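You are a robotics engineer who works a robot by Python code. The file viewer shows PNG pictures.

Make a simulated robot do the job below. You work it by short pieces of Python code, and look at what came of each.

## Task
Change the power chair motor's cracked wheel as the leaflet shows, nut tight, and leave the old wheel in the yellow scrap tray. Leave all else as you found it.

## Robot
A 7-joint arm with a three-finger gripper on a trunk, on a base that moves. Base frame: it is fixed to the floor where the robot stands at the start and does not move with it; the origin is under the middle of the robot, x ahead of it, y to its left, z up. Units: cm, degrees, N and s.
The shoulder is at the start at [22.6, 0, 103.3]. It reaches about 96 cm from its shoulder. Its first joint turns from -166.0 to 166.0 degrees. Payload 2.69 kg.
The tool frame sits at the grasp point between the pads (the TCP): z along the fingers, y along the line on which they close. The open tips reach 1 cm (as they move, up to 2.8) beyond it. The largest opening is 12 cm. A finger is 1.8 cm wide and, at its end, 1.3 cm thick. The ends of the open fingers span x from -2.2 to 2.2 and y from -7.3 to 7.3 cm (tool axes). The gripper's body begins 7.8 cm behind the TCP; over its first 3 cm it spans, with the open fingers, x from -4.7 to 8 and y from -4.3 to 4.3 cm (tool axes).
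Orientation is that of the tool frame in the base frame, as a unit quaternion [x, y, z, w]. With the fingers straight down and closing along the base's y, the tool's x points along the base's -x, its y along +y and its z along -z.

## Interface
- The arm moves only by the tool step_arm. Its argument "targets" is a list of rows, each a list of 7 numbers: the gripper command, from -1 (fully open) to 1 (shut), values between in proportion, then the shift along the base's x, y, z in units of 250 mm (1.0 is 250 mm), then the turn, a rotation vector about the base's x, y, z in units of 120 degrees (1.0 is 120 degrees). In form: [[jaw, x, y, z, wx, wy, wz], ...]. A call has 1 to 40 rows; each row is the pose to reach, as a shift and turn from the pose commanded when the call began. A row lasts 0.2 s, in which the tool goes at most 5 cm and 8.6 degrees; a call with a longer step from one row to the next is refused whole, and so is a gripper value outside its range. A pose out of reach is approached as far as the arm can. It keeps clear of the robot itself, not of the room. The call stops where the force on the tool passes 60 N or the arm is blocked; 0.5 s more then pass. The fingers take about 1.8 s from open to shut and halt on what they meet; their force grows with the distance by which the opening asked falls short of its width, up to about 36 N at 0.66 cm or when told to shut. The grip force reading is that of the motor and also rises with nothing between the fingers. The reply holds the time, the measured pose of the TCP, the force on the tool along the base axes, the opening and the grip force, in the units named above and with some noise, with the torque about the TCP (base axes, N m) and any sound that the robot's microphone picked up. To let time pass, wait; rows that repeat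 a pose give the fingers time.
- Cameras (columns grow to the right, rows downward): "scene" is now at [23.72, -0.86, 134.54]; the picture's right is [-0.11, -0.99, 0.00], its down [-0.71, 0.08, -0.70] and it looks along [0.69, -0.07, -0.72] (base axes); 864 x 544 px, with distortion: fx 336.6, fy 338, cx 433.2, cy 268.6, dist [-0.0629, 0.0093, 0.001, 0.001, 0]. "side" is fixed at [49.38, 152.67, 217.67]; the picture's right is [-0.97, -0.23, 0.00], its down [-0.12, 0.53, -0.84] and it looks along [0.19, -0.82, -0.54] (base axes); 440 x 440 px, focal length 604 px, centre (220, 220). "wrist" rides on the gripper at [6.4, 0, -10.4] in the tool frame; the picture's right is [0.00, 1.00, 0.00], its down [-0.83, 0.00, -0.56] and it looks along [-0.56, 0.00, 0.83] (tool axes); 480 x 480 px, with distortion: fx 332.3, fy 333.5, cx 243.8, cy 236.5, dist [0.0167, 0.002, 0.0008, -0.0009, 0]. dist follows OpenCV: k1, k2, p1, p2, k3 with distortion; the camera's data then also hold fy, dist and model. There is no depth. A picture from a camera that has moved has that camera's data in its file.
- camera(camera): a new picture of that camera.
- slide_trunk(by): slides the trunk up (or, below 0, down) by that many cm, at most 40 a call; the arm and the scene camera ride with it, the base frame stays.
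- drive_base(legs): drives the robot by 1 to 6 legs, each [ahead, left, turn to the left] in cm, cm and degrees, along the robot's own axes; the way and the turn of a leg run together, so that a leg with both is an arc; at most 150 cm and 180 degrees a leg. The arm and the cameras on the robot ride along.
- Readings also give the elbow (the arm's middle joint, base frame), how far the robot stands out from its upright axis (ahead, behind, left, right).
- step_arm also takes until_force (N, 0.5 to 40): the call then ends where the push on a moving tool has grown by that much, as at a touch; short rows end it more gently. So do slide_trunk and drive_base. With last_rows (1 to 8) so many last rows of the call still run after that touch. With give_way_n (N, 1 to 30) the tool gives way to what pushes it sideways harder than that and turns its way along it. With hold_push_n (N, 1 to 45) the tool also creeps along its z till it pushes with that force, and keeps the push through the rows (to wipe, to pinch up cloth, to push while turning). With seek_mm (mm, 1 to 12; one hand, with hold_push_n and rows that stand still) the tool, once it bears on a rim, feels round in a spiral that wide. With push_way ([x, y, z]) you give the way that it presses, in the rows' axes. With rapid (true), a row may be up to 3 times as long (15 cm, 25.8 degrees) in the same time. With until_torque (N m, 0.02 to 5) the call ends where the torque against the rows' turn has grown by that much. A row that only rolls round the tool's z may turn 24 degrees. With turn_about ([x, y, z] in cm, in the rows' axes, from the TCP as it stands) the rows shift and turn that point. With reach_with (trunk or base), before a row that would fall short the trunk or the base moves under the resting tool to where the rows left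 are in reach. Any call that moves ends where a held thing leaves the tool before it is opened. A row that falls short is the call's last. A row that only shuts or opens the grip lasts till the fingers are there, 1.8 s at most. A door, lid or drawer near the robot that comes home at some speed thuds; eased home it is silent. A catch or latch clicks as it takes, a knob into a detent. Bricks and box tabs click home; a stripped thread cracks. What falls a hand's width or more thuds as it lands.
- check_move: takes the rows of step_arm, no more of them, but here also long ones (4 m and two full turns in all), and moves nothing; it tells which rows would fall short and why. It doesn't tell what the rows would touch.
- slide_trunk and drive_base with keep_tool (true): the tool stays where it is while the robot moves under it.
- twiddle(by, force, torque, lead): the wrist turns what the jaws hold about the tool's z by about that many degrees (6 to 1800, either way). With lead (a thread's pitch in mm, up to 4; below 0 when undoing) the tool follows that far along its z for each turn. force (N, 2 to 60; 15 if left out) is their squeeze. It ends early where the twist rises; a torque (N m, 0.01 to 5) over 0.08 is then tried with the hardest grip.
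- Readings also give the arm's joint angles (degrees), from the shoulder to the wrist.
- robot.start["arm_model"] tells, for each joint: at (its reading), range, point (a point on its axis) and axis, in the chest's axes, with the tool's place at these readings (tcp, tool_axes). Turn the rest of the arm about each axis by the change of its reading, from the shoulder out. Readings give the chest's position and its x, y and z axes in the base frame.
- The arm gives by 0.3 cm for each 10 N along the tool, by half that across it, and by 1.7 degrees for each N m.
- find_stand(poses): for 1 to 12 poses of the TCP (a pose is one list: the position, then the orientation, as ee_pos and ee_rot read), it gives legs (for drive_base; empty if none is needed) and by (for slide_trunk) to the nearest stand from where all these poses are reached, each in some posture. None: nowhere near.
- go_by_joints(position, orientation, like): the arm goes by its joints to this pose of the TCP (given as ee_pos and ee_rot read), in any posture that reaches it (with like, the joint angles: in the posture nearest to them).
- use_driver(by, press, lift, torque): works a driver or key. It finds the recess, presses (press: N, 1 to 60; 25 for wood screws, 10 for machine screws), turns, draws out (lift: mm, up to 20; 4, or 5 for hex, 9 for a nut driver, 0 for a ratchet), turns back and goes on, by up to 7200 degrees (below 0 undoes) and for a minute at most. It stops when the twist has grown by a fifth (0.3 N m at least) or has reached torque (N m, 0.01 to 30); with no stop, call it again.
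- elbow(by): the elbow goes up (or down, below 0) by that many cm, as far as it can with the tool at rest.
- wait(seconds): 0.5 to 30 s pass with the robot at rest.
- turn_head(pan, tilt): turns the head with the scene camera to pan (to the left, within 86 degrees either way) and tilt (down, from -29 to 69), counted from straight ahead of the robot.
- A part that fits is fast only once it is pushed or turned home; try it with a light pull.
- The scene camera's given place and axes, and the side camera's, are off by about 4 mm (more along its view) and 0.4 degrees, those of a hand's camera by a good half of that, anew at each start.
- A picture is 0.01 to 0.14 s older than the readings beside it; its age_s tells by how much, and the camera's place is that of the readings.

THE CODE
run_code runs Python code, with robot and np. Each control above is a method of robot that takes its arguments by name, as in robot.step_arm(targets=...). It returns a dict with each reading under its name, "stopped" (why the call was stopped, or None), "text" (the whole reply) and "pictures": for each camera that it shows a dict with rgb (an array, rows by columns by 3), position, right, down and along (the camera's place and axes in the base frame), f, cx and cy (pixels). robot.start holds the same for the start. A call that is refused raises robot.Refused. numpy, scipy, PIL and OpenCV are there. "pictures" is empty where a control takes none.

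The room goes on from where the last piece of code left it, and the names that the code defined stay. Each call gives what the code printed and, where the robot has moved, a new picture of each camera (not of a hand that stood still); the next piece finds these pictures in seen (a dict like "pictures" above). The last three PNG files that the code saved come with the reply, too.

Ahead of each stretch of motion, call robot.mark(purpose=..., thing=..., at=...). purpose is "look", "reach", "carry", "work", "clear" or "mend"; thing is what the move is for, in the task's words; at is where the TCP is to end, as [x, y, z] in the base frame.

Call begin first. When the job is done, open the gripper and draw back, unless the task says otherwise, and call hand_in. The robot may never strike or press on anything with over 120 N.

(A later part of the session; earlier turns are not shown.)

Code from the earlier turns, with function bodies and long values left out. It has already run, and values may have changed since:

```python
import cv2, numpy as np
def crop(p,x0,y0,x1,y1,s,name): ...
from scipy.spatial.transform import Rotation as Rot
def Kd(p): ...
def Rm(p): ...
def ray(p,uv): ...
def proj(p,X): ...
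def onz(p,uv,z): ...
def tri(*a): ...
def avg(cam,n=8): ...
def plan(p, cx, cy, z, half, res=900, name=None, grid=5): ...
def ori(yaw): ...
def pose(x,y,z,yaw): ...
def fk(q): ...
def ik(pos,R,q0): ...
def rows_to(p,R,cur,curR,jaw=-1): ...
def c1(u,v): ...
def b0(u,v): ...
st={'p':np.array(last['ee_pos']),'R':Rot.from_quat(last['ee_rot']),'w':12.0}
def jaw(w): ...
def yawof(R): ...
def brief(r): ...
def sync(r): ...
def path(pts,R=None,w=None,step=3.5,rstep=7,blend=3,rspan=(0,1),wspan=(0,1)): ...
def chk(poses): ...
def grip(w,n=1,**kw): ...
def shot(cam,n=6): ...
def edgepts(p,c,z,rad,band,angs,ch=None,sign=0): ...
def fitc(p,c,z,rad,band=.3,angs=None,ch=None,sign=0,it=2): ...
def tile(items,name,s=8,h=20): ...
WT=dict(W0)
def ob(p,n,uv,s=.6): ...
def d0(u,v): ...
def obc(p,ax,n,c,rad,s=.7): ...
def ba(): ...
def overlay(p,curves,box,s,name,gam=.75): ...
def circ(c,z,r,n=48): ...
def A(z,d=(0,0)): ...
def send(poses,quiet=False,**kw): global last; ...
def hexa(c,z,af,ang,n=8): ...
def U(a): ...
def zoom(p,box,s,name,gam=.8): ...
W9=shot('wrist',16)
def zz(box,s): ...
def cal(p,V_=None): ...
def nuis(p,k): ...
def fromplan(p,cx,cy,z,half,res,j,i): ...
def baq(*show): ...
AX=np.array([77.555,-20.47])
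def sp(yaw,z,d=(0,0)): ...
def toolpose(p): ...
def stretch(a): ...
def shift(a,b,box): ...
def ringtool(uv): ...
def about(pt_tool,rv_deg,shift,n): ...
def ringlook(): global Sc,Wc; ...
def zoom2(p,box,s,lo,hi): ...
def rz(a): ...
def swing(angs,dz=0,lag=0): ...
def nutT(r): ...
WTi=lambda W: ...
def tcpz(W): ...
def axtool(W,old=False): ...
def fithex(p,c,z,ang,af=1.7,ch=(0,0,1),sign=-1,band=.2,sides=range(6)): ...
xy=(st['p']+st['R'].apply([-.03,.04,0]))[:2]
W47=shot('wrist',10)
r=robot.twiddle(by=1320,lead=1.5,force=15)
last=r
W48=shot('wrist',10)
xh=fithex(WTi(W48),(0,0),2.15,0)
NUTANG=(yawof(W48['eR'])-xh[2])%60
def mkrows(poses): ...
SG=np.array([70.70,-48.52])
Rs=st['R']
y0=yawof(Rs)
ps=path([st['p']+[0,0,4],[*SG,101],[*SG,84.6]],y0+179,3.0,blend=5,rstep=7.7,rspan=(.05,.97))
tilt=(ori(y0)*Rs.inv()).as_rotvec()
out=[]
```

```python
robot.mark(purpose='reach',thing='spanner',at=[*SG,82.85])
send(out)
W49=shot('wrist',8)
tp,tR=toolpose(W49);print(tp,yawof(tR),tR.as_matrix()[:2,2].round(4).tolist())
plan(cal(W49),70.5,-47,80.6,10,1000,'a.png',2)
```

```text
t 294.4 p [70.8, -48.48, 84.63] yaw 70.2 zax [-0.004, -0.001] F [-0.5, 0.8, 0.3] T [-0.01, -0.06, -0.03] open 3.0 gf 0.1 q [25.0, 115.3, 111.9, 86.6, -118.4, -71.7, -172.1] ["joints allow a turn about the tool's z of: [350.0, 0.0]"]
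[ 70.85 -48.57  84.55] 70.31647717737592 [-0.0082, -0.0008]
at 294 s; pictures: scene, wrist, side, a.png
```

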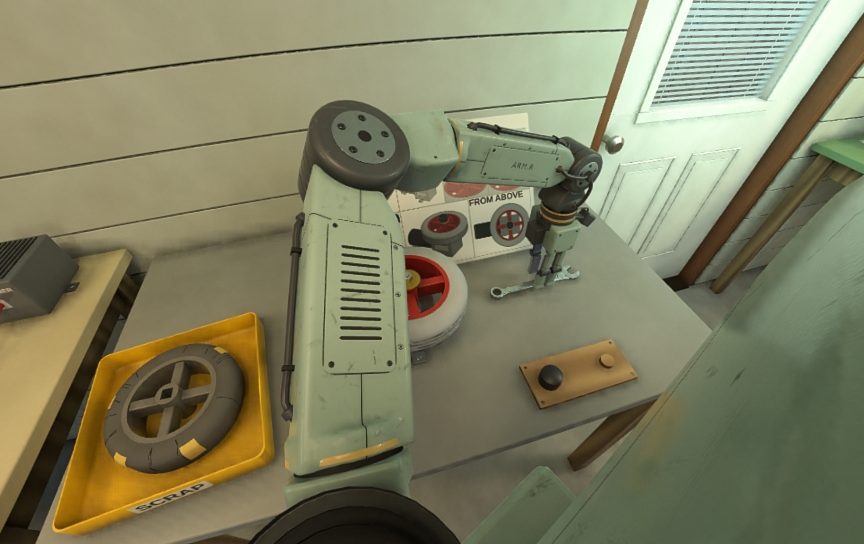

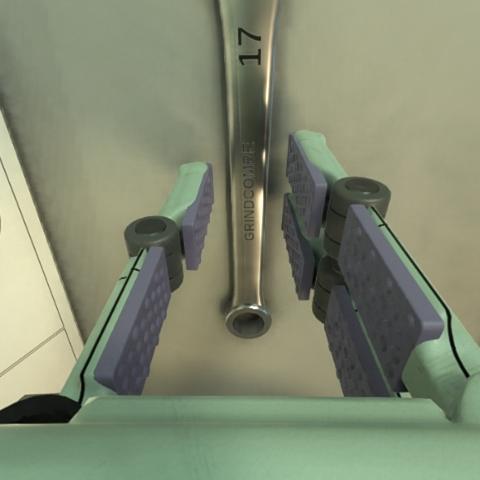

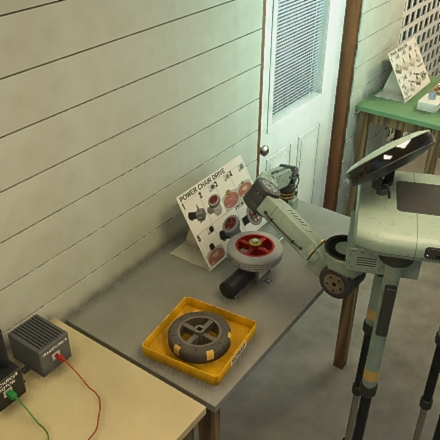

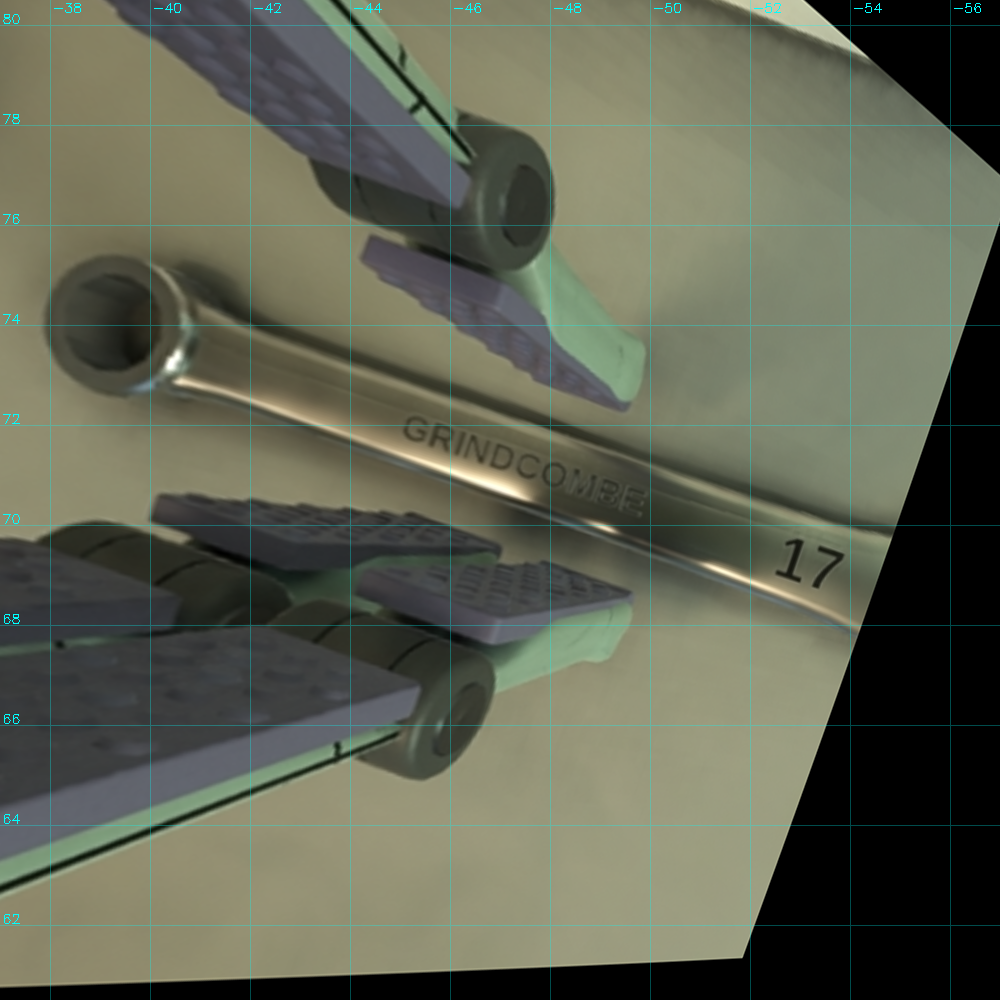

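```python
st['R']=Rot.from_euler('y',.3,degrees=True)*st['R']
ps=[([*SG,z],ori(70.2),3.0) for z in [84.1,83.7,83.4]+list(np.arange(83.2,82.45,-.12))]
r=send(ps,until_force=3)
p=st['p']+[0,0,.04];send([(p,st['R'],3.0),(p,st['R'],0)])
W50=shot('wrist',10)
def ringuv(W,ref=W9,uv0=np.array([247.7,347.6])):
    box=(218,322,278,370);cc,d=shift(ref,W,box);return uv0+d,cc
uv,cc=ringuv(W50);zt=tcpz(W50)-81.03;RT=onz(cal(WT),uv,1.8);print(uv,cc,zt,RT)
crop(W50,130,60,370,400,3,'a.png')
```

```text
t 296.7 p [70.86, -48.54, 82.93] yaw 70.3 zax [0.007, 0.0] F [0.5, 0.3, 0.6] T [0.0, 0.02, 0.0] open 3.0 gf 0.0 q [26.1, 115.0, 114.4, 87.0, -117.8, -69.5, -172.7] ["joints allow a turn about the tool's z of: [350.0, 0.0]", "stopped in row 9: the force on the tool changed by as much as was asked; the commanded pose now lies on the row's line, as far along as the tool got"]
t 297.7 p [70.85, -48.54, 82.93] yaw 70.2 zax [0.007, 0.0] F [-0.1, 0.4, -0.3] T [-0.02, 0.04, -0.02] open 1.79 gf 35.8 q [26.1, 115.0, 114.4, 87.0, -117.8, -69.5, -172.7] ["joints allow a turn about the tool's z of: [350.0, 0.0]"]
[247.86 348.48] 0.9604356940324792 1.8104548783835952 [-9.46  0.09  1.8 ]
at 298 s; pictures: scene, wrist, side, a.png
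```

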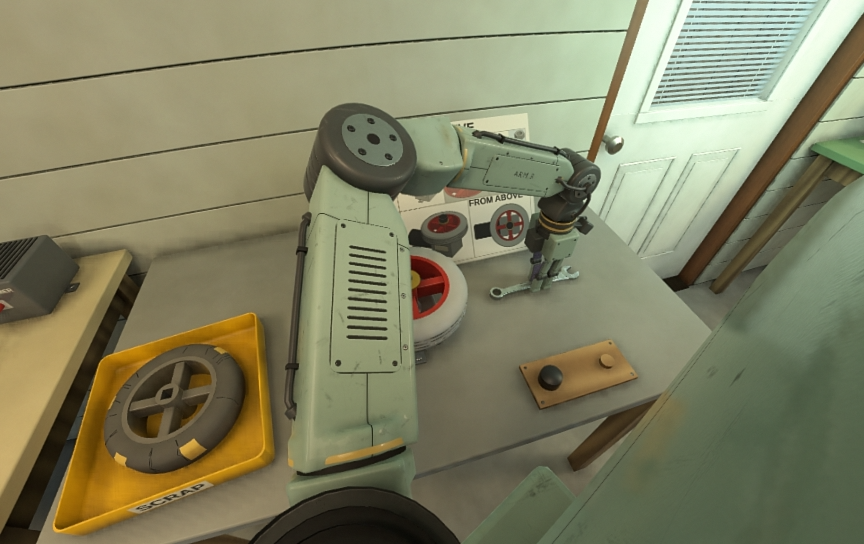

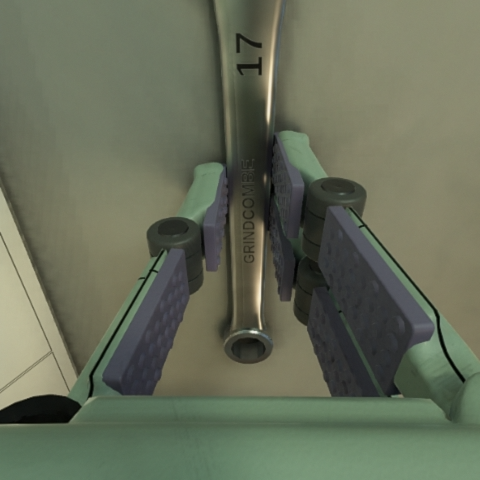

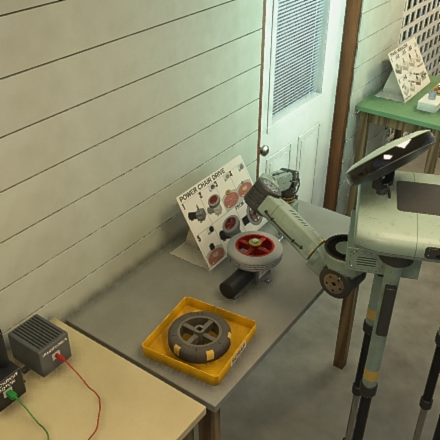

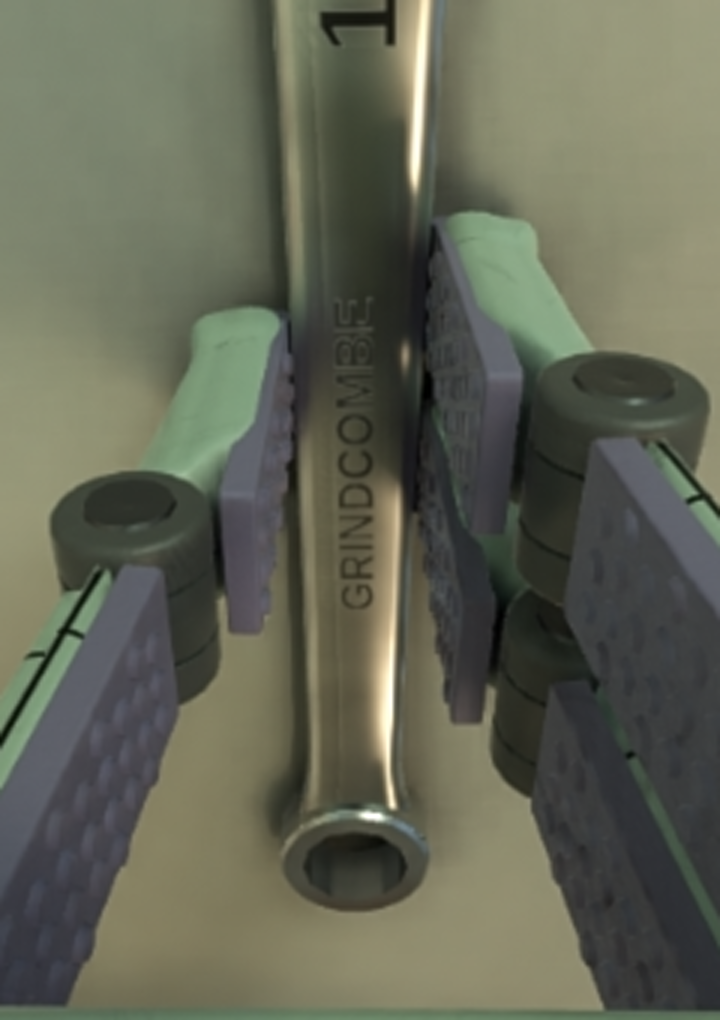

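```python
SPAN_HOME2=(st['p'].copy(),st['R'])
st['R']=Rot.from_euler('y',-.2,degrees=True)*st['R']
YW=56.4;dd=np.array([.03,0])
ps=path([[*SG,100.8],sp(YW,100.8,dd)[0],sp(YW,99.2,dd)[0]],YW,blend=6,rspan=(.3,.95))+[sp(YW,z,dd) for z in (98.75,98.5)]
chk(ps)
robot.mark(purpose='carry',thing='spanner, ring onto the nut',at=list(sp(YW,97.55,dd)[0]))
send(ps);ringlook()
W51,S18=Wc,Sc
zt=tcpz(W51)-94.63
cw,rw=fitc(WTi(W51),RT,zt,2.2,.3,np.r_[np.arange(35,125,3),np.arange(-125,-35,3)],ch=(0,1,-.5),sign=-1)
```

```text
15 every row is in reach
t 301.2 p [72.27, -28.52, 98.39] yaw 56.5 zax [0.002, -0.004] F [0.3, -0.5, -1.7] T [0.01, -0.02, 0.0] open 1.79 gf 36.3 q [-12.5, 112.7, 74.7, 114.8, -116.8, -93.2, -162.6] ["joints allow a turn about the tool's z of: [340.0, -10.0]"]
tool [ 72.38 -28.46  98.43] yaw 56.55 ring [ 77.52 -20.52  96.6 ] ring(reply) [ 77.43 -20.59  96.57]
circle [-9.536, 0.064, 2.203] z 3.7801211871224325 n 60 med 0.007
at 301 s; pictures: scene, wrist, side, a.png, b.png
```

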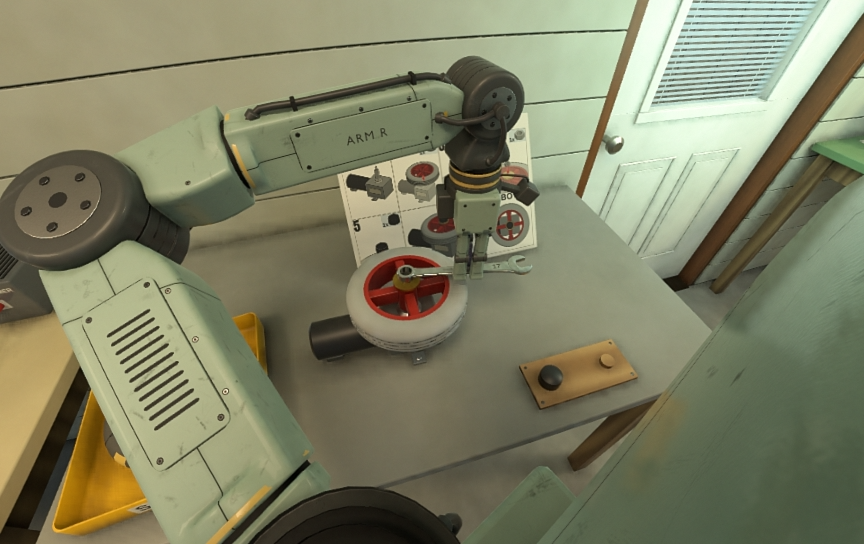

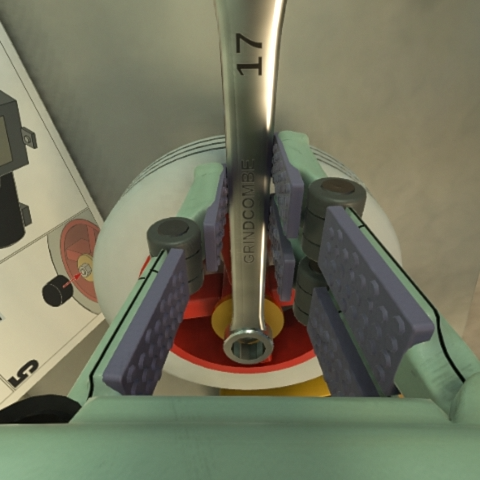

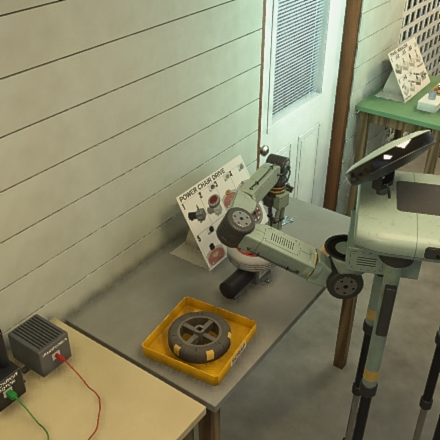

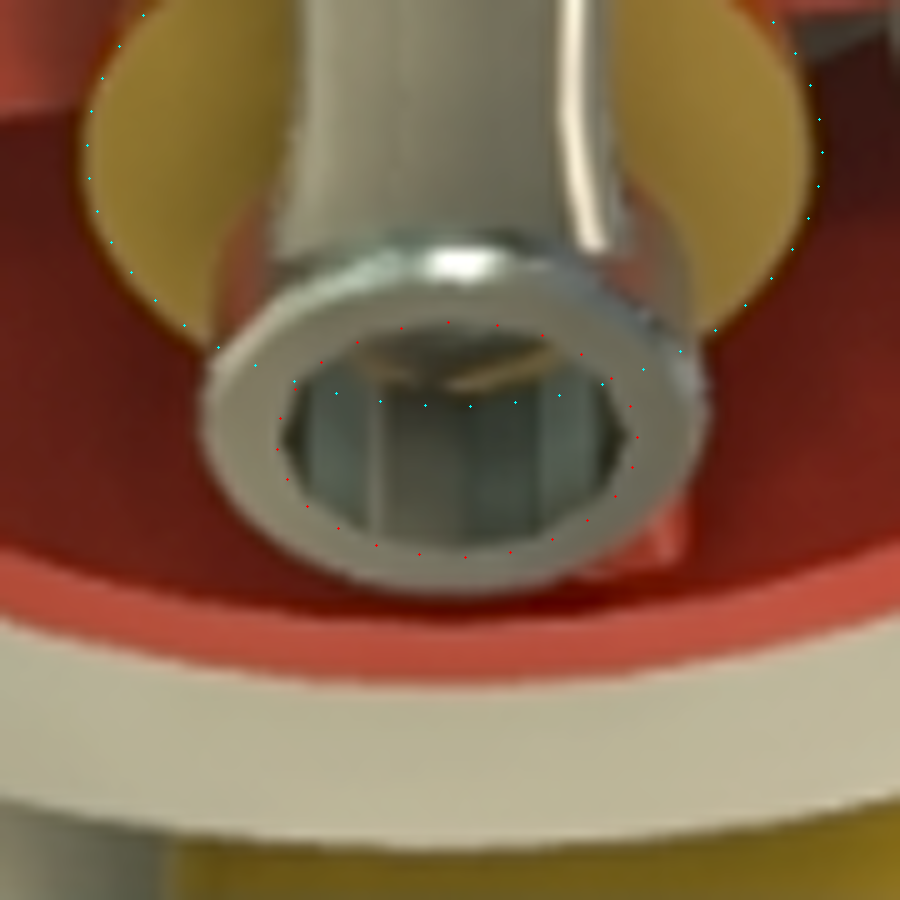

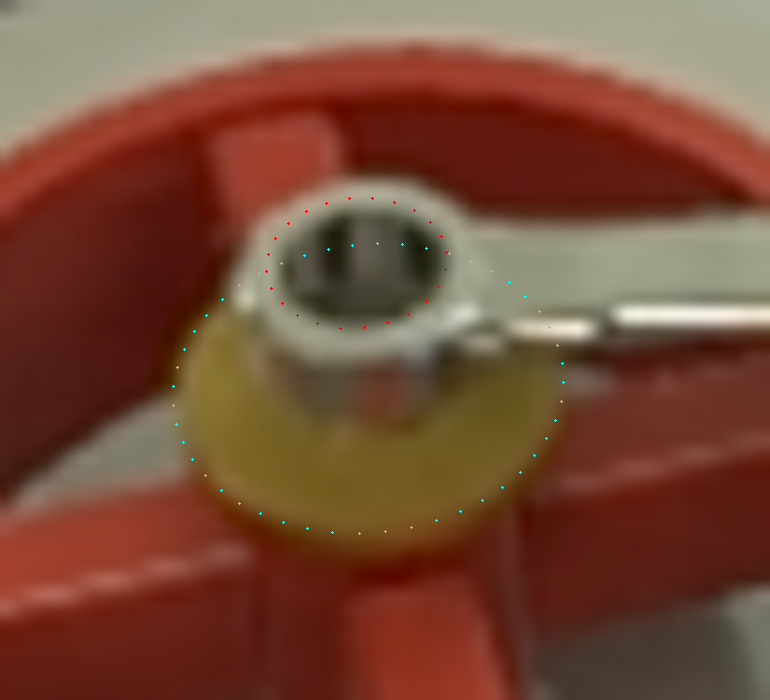

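```python
p=st['p']+st['R'].apply([-.08,-.04,0]);R=st['R']
r=send([([*p[:2],z],R,0) for z in [98.5,98.44]+list(np.arange(98.35,97.6,-.1))],until_force=2.5)
ringlook()
```

```text
t 302.4 p [72.42, -28.35, 98.44] yaw 56.5 zax [0.002, -0.004] F [0.4, -0.7, -0.1] T [0.0, 0.02, 0.0] open 1.79 gf 35.7 q [-12.8, 112.5, 74.7, 114.9, -116.7, -93.2, -162.5] ["joints allow a turn about the tool's z of: [340.0, -10.0]", "stopped in row 4: the force on the tool changed by as much as was asked; the commanded pose now lies on the row's line, as far along as the tool got"]
tool [ 72.66 -28.22  98.34] yaw 56.57 ring [ 77.8  -20.28  96.52] ring(reply) [ 77.58 -20.42  96.62]
at 302 s; pictures: scene, wrist, side, a.png, b.png
```

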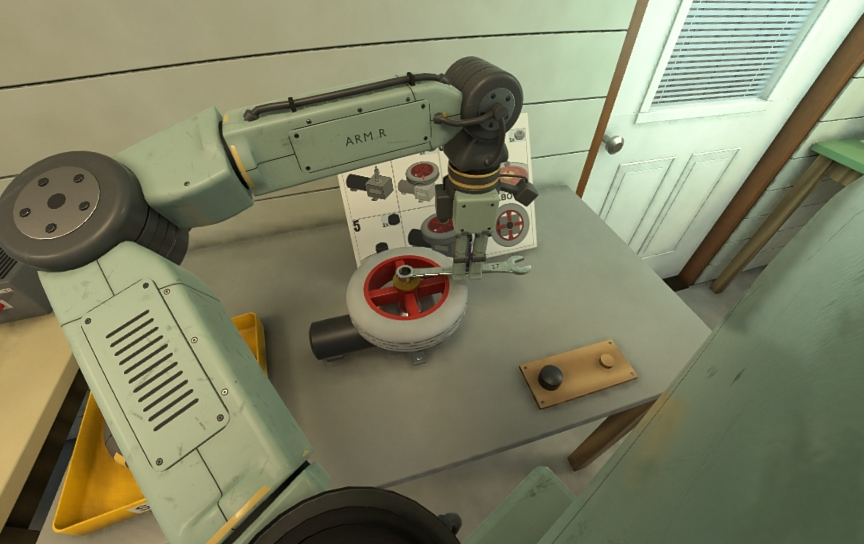

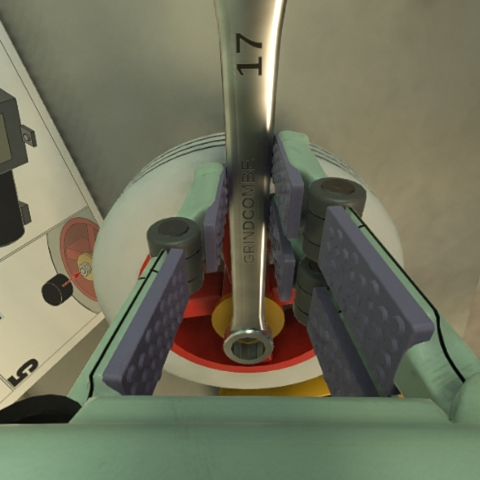

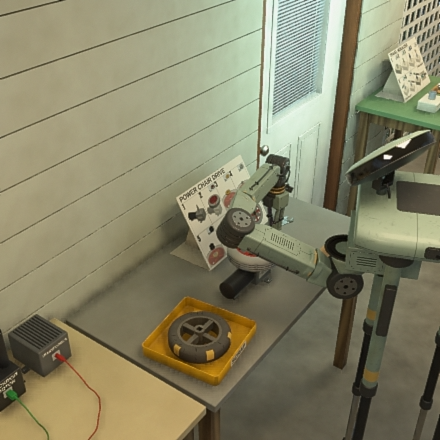

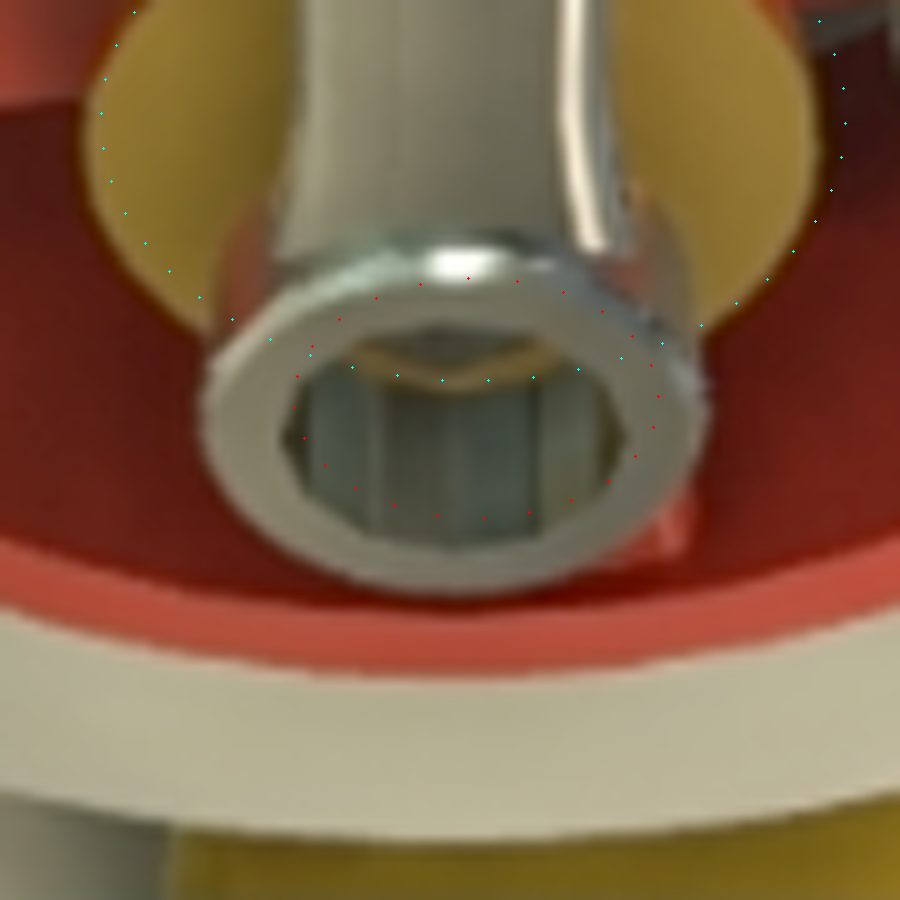

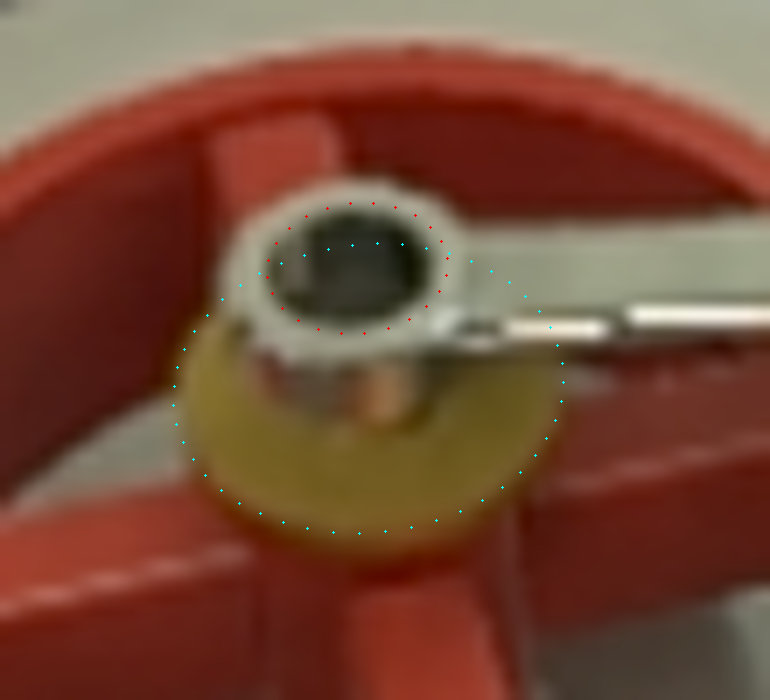

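```python
p=st['p']+st['R'].apply([.09,0,0]);R=st['R'];z0=p[2]
r=send([([*p[:2],z],R,0) for z in [z0,z0-.04]+list(np.arange(z0-.12,z0-.45,-.08))],until_force=3)
ringlook()
```

```text
t 304.2 p [72.4, -28.45, 97.92] yaw 56.7 zax [0.003, -0.005] F [-1.3, 0.1, -0.5] T [-0.03, -0.01, 0.07] open 1.79 gf 36.3 q [-12.6, 112.2, 75.3, 115.1, -116.2, -92.8, -162.7] ["joints allow a turn about the tool's z of: [340.0, -10.0]"]
tool [ 72.47 -28.49  97.83] yaw 56.63 ring [ 77.6  -20.54  96.01] ring(reply) [ 77.52 -20.5   96.09]
at 304 s; pictures: scene, wrist, side, a.png, b.png
```

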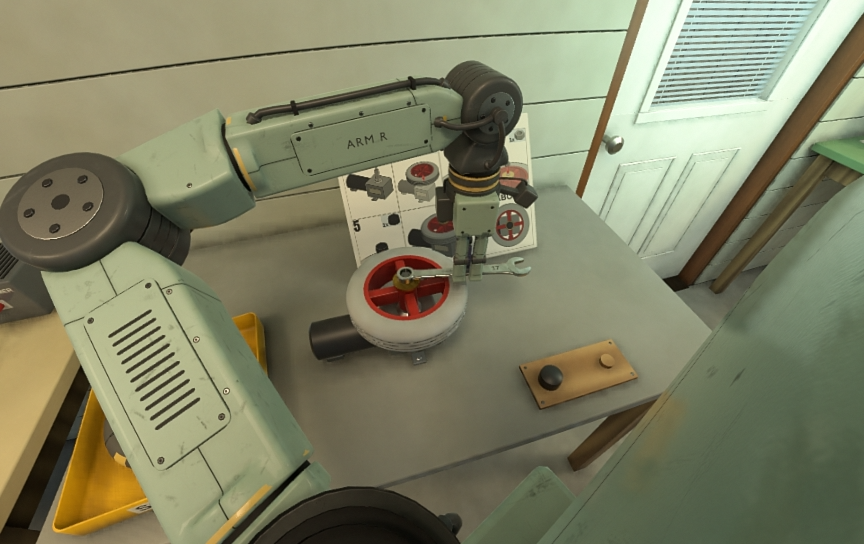

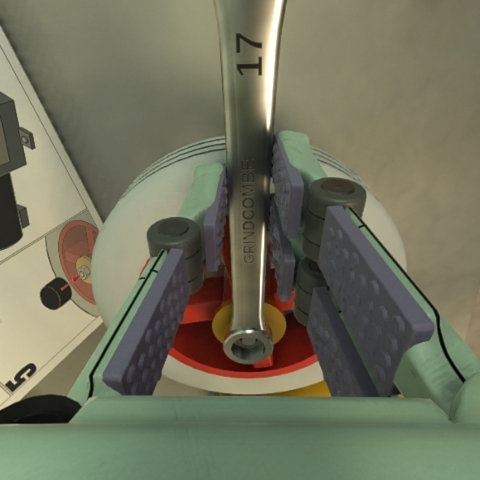

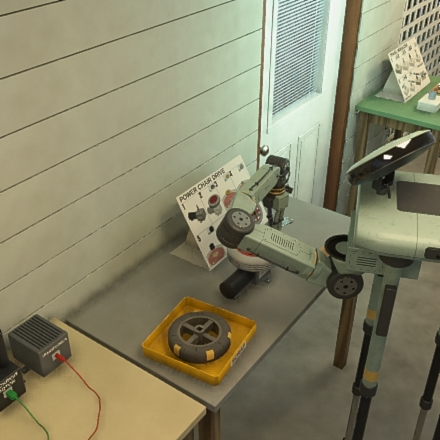

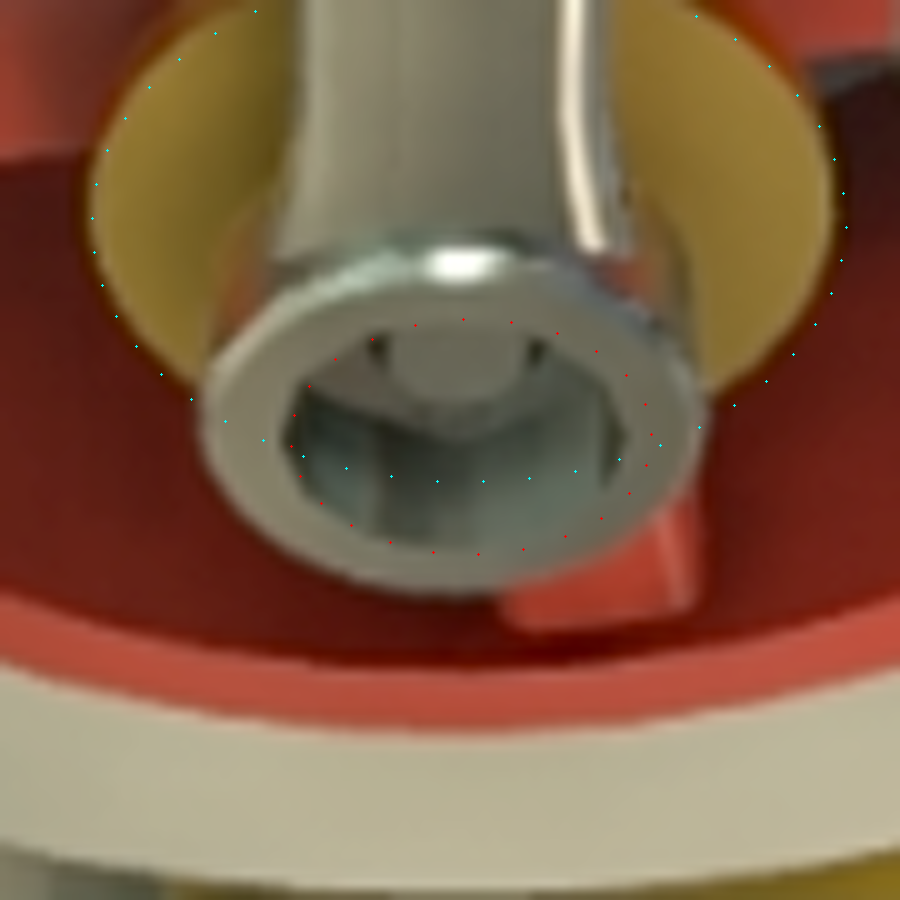

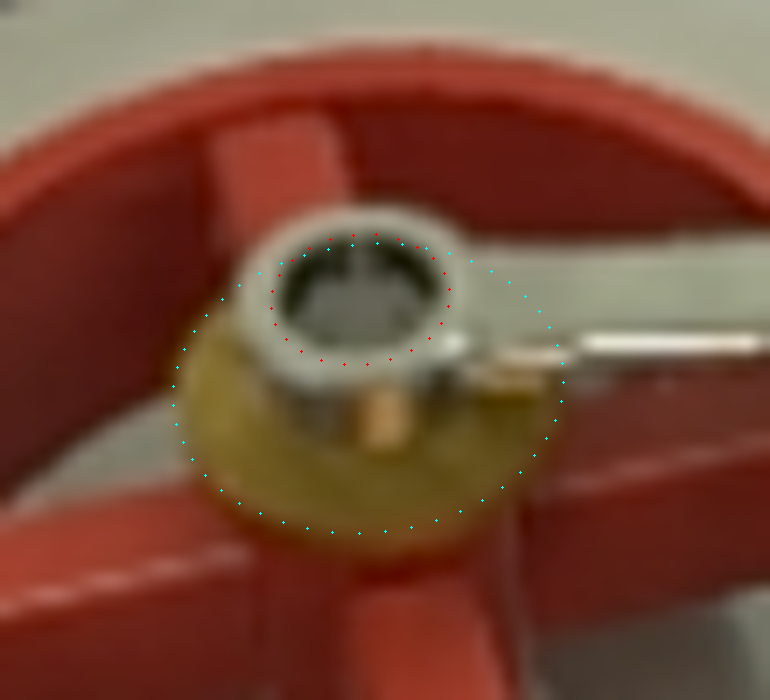

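```python
RB=RT+np.array([0,0,1.05])
p=st['p']+st['R'].apply([0,.025,.28])
send([((st['p']+p)/2,st['R'],0),(p,st['R'],0)],until_force=4)
robot.mark(purpose='work',thing='wheel nut, tightened with the spanner',at=list(swing([-15])[-1][0]))
r=send(swing(-np.arange(1,25.1,1)),until_force=14);print('nut torque',nutT(r))
ringlook()
```

```text
t 304.9 p [72.29, -28.43, 97.68] yaw 56.5 zax [0.004, -0.003] F [1.0, -1.7, -1.8] T [0.03, 0.0, -0.04] open 1.79 gf 35.9 q [-12.6, 112.1, 75.4, 115.5, -115.9, -92.6, -162.7] ["joints allow a turn about the tool's z of: [340.0, -10.0]"]
t 310.2 p [69.6, -25.55, 97.61] yaw 32.3 zax [0.002, -0.008] F [0.6, -5.3, -1.6] T [-0.16, 0.04, 0.16] open 1.79 gf 35.6 q [-15.2, 107.8, 69.9, 122.7, -115.6, -96.1, -144.3] ["joints allow a turn about the tool's z of: [320.0, -30.0]"]
nut torque 0.6120950000000007
tool [ 69.65 -25.74  97.71] yaw 32.24 ring [ 77.61 -20.63  95.9 ] ring(reply) [ 77.56 -20.44  95.79]
at 310 s; pictures: scene, wrist, side, a.png, b.png
```

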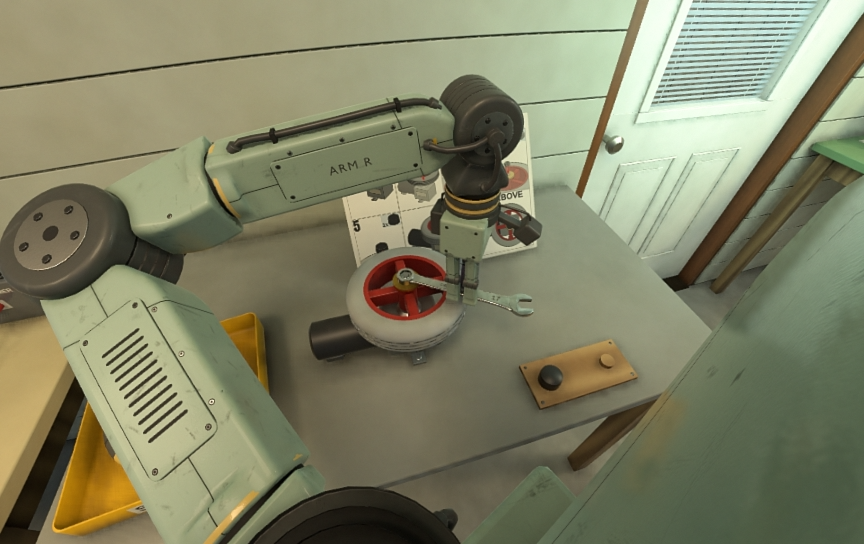

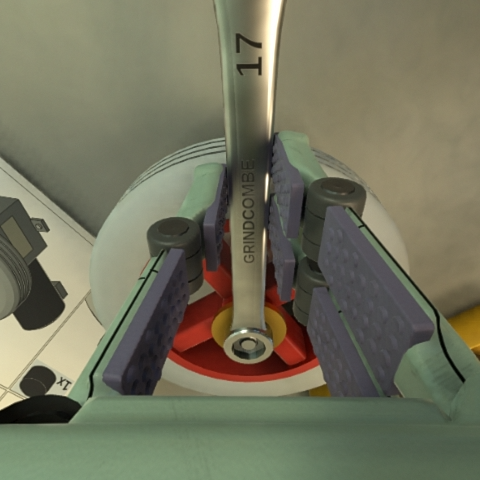

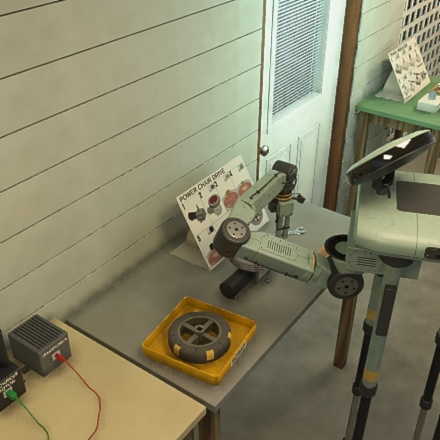

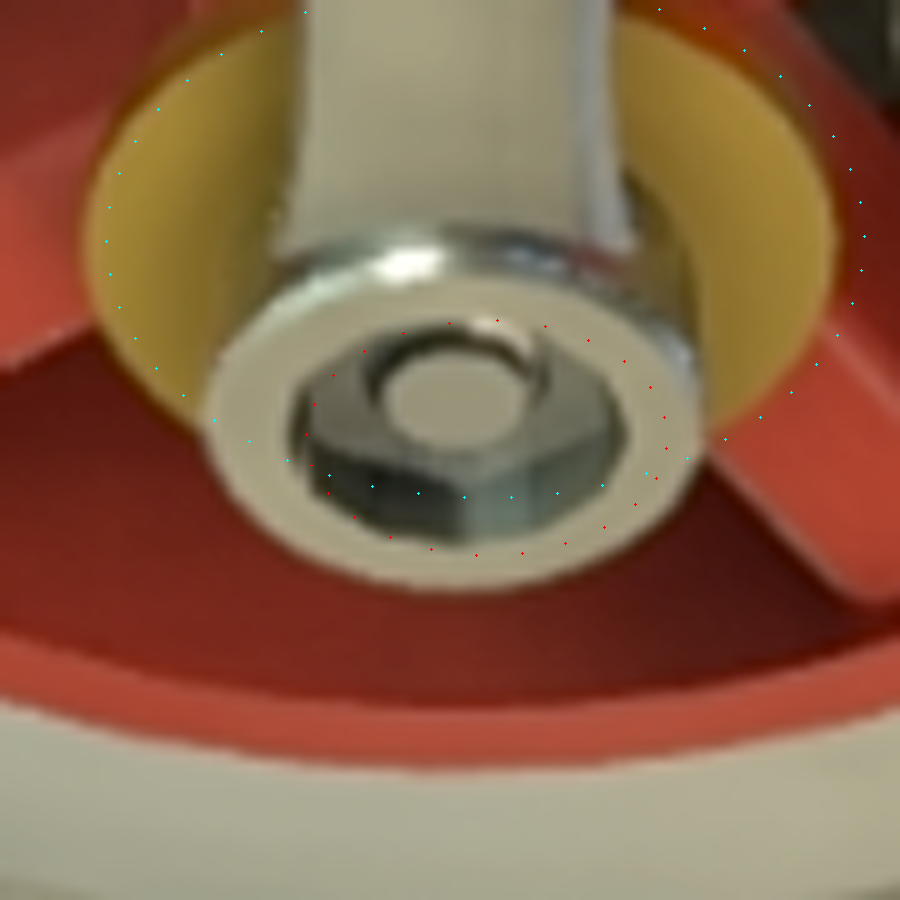

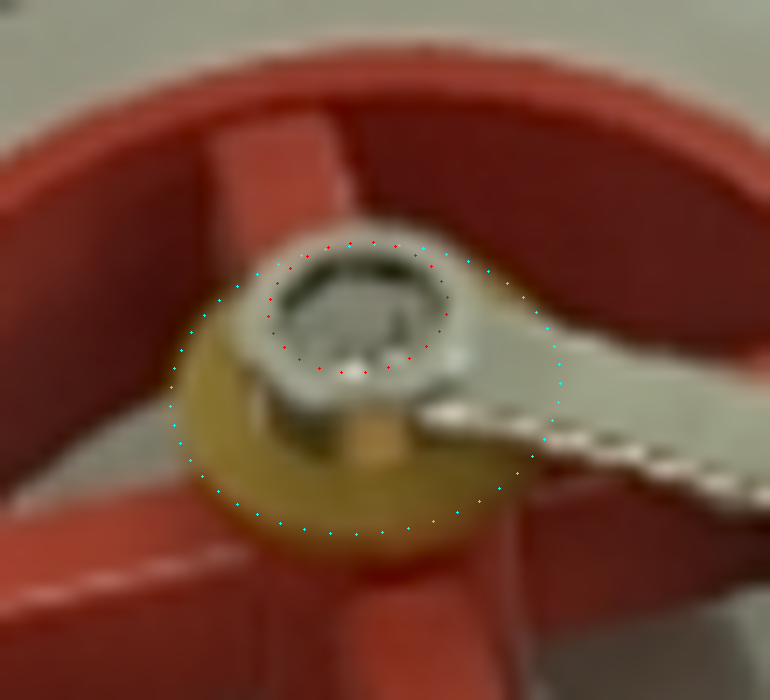

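```python
chk(swing([-10,-20,-30,-40,-50,-60,-70]))
robot.mark(purpose='work',thing='wheel nut, tightened with the spanner',at=list(swing([-21])[-1][0]))
r=send(swing(-np.arange(1.5,21.1,1.5)),until_force=11);print('nut torque',nutT(r))
ringlook()
```

```text
7 every row is in reach
t 313.4 p [68.37, -22.47, 97.73] yaw 11.8 zax [-0.003, -0.006] F [-0.8, -6.4, -0.7] T [-0.26, -0.03, 0.54] open 1.85 gf 35.8 q [-18.3, 103.7, 65.5, 128.0, -116.1, -99.5, -126.6] ["joints allow a turn about the tool's z of: [300.0, -50.0]"]
nut torque 1.1118400000000004
tool [ 68.27 -22.44  97.75] yaw 11.77 ring [ 77.51 -20.43  95.91] ring(reply) [ 77.61 -20.46  95.89]
at 313 s; pictures: scene, wrist, side, a.png, b.png
```

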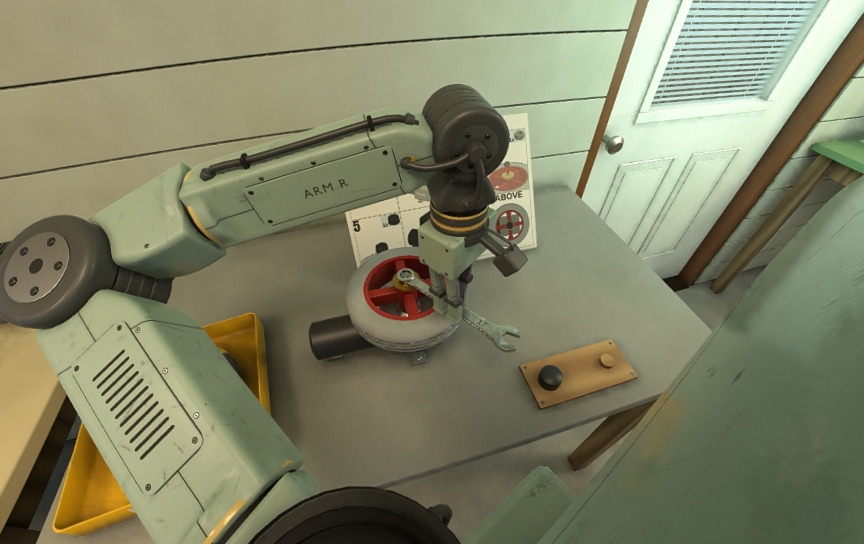

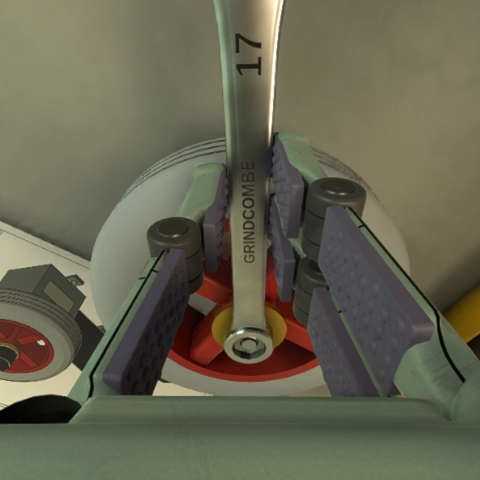

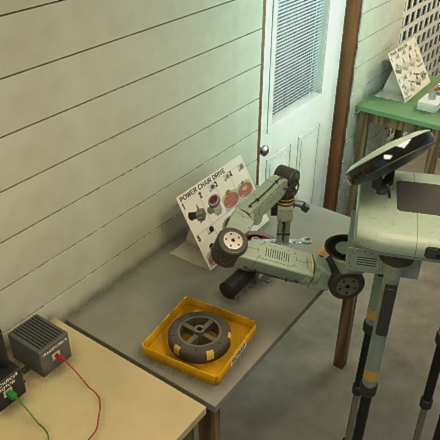

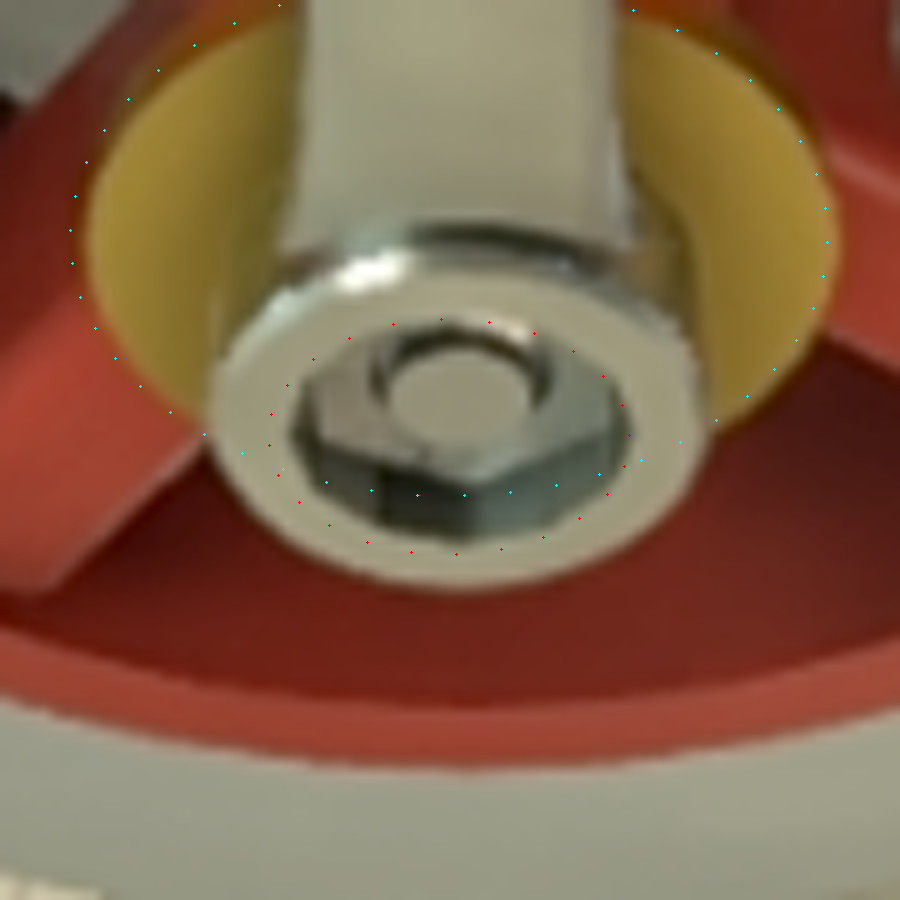

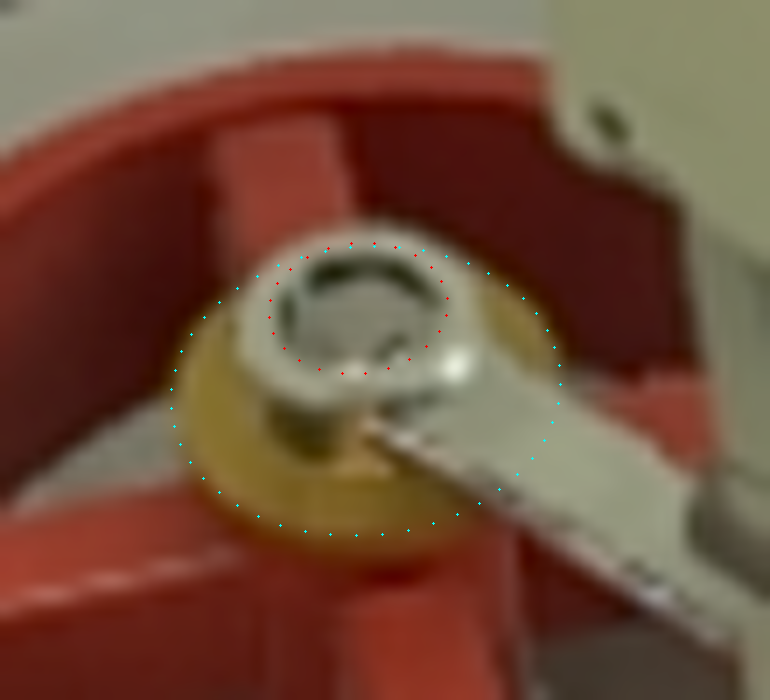

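```python
def swing2(angs,lead):
    global RB
    c=st['p']+st['R'].apply(RB);out=[]
    for a in angs:
        R=rz(a)*st['R'];out.append((c-R.apply(RB-np.array([0,lead*a/angs[-1],0])),R,0))
    return out
ps=swing2(-np.arange(2,24.1,2),.18)
robot.mark(purpose='work',thing='wheel nut, tightened with the spanner',at=list(ps[-1][0]))
r=send(ps,until_force=16);print('nut torque',nutT(r))
if not r['stopped']: RB=RB-np.array([0,.18,0])
ringlook()
```

```text
t 316.1 p [68.23, -18.59, 97.65] yaw -12.1 zax [-0.006, -0.015] F [-5.0, -11.6, 0.0] T [-0.21, 0.07, 0.46] open 1.85 gf 35.4 q [-26.6, 103.9, 62.9, 132.7, -118.9, -98.3, -99.7] ["joints allow a turn about the tool's z of: [270.0, -80.0]"]
nut torque 1.6357000000000002
tool [ 68.25 -18.63  97.64] yaw -12.15 ring [ 77.51 -20.56  95.82] ring(reply) [ 77.49 -20.51  95.83]
at 316 s; pictures: scene, wrist, side, a.png, b.png
```

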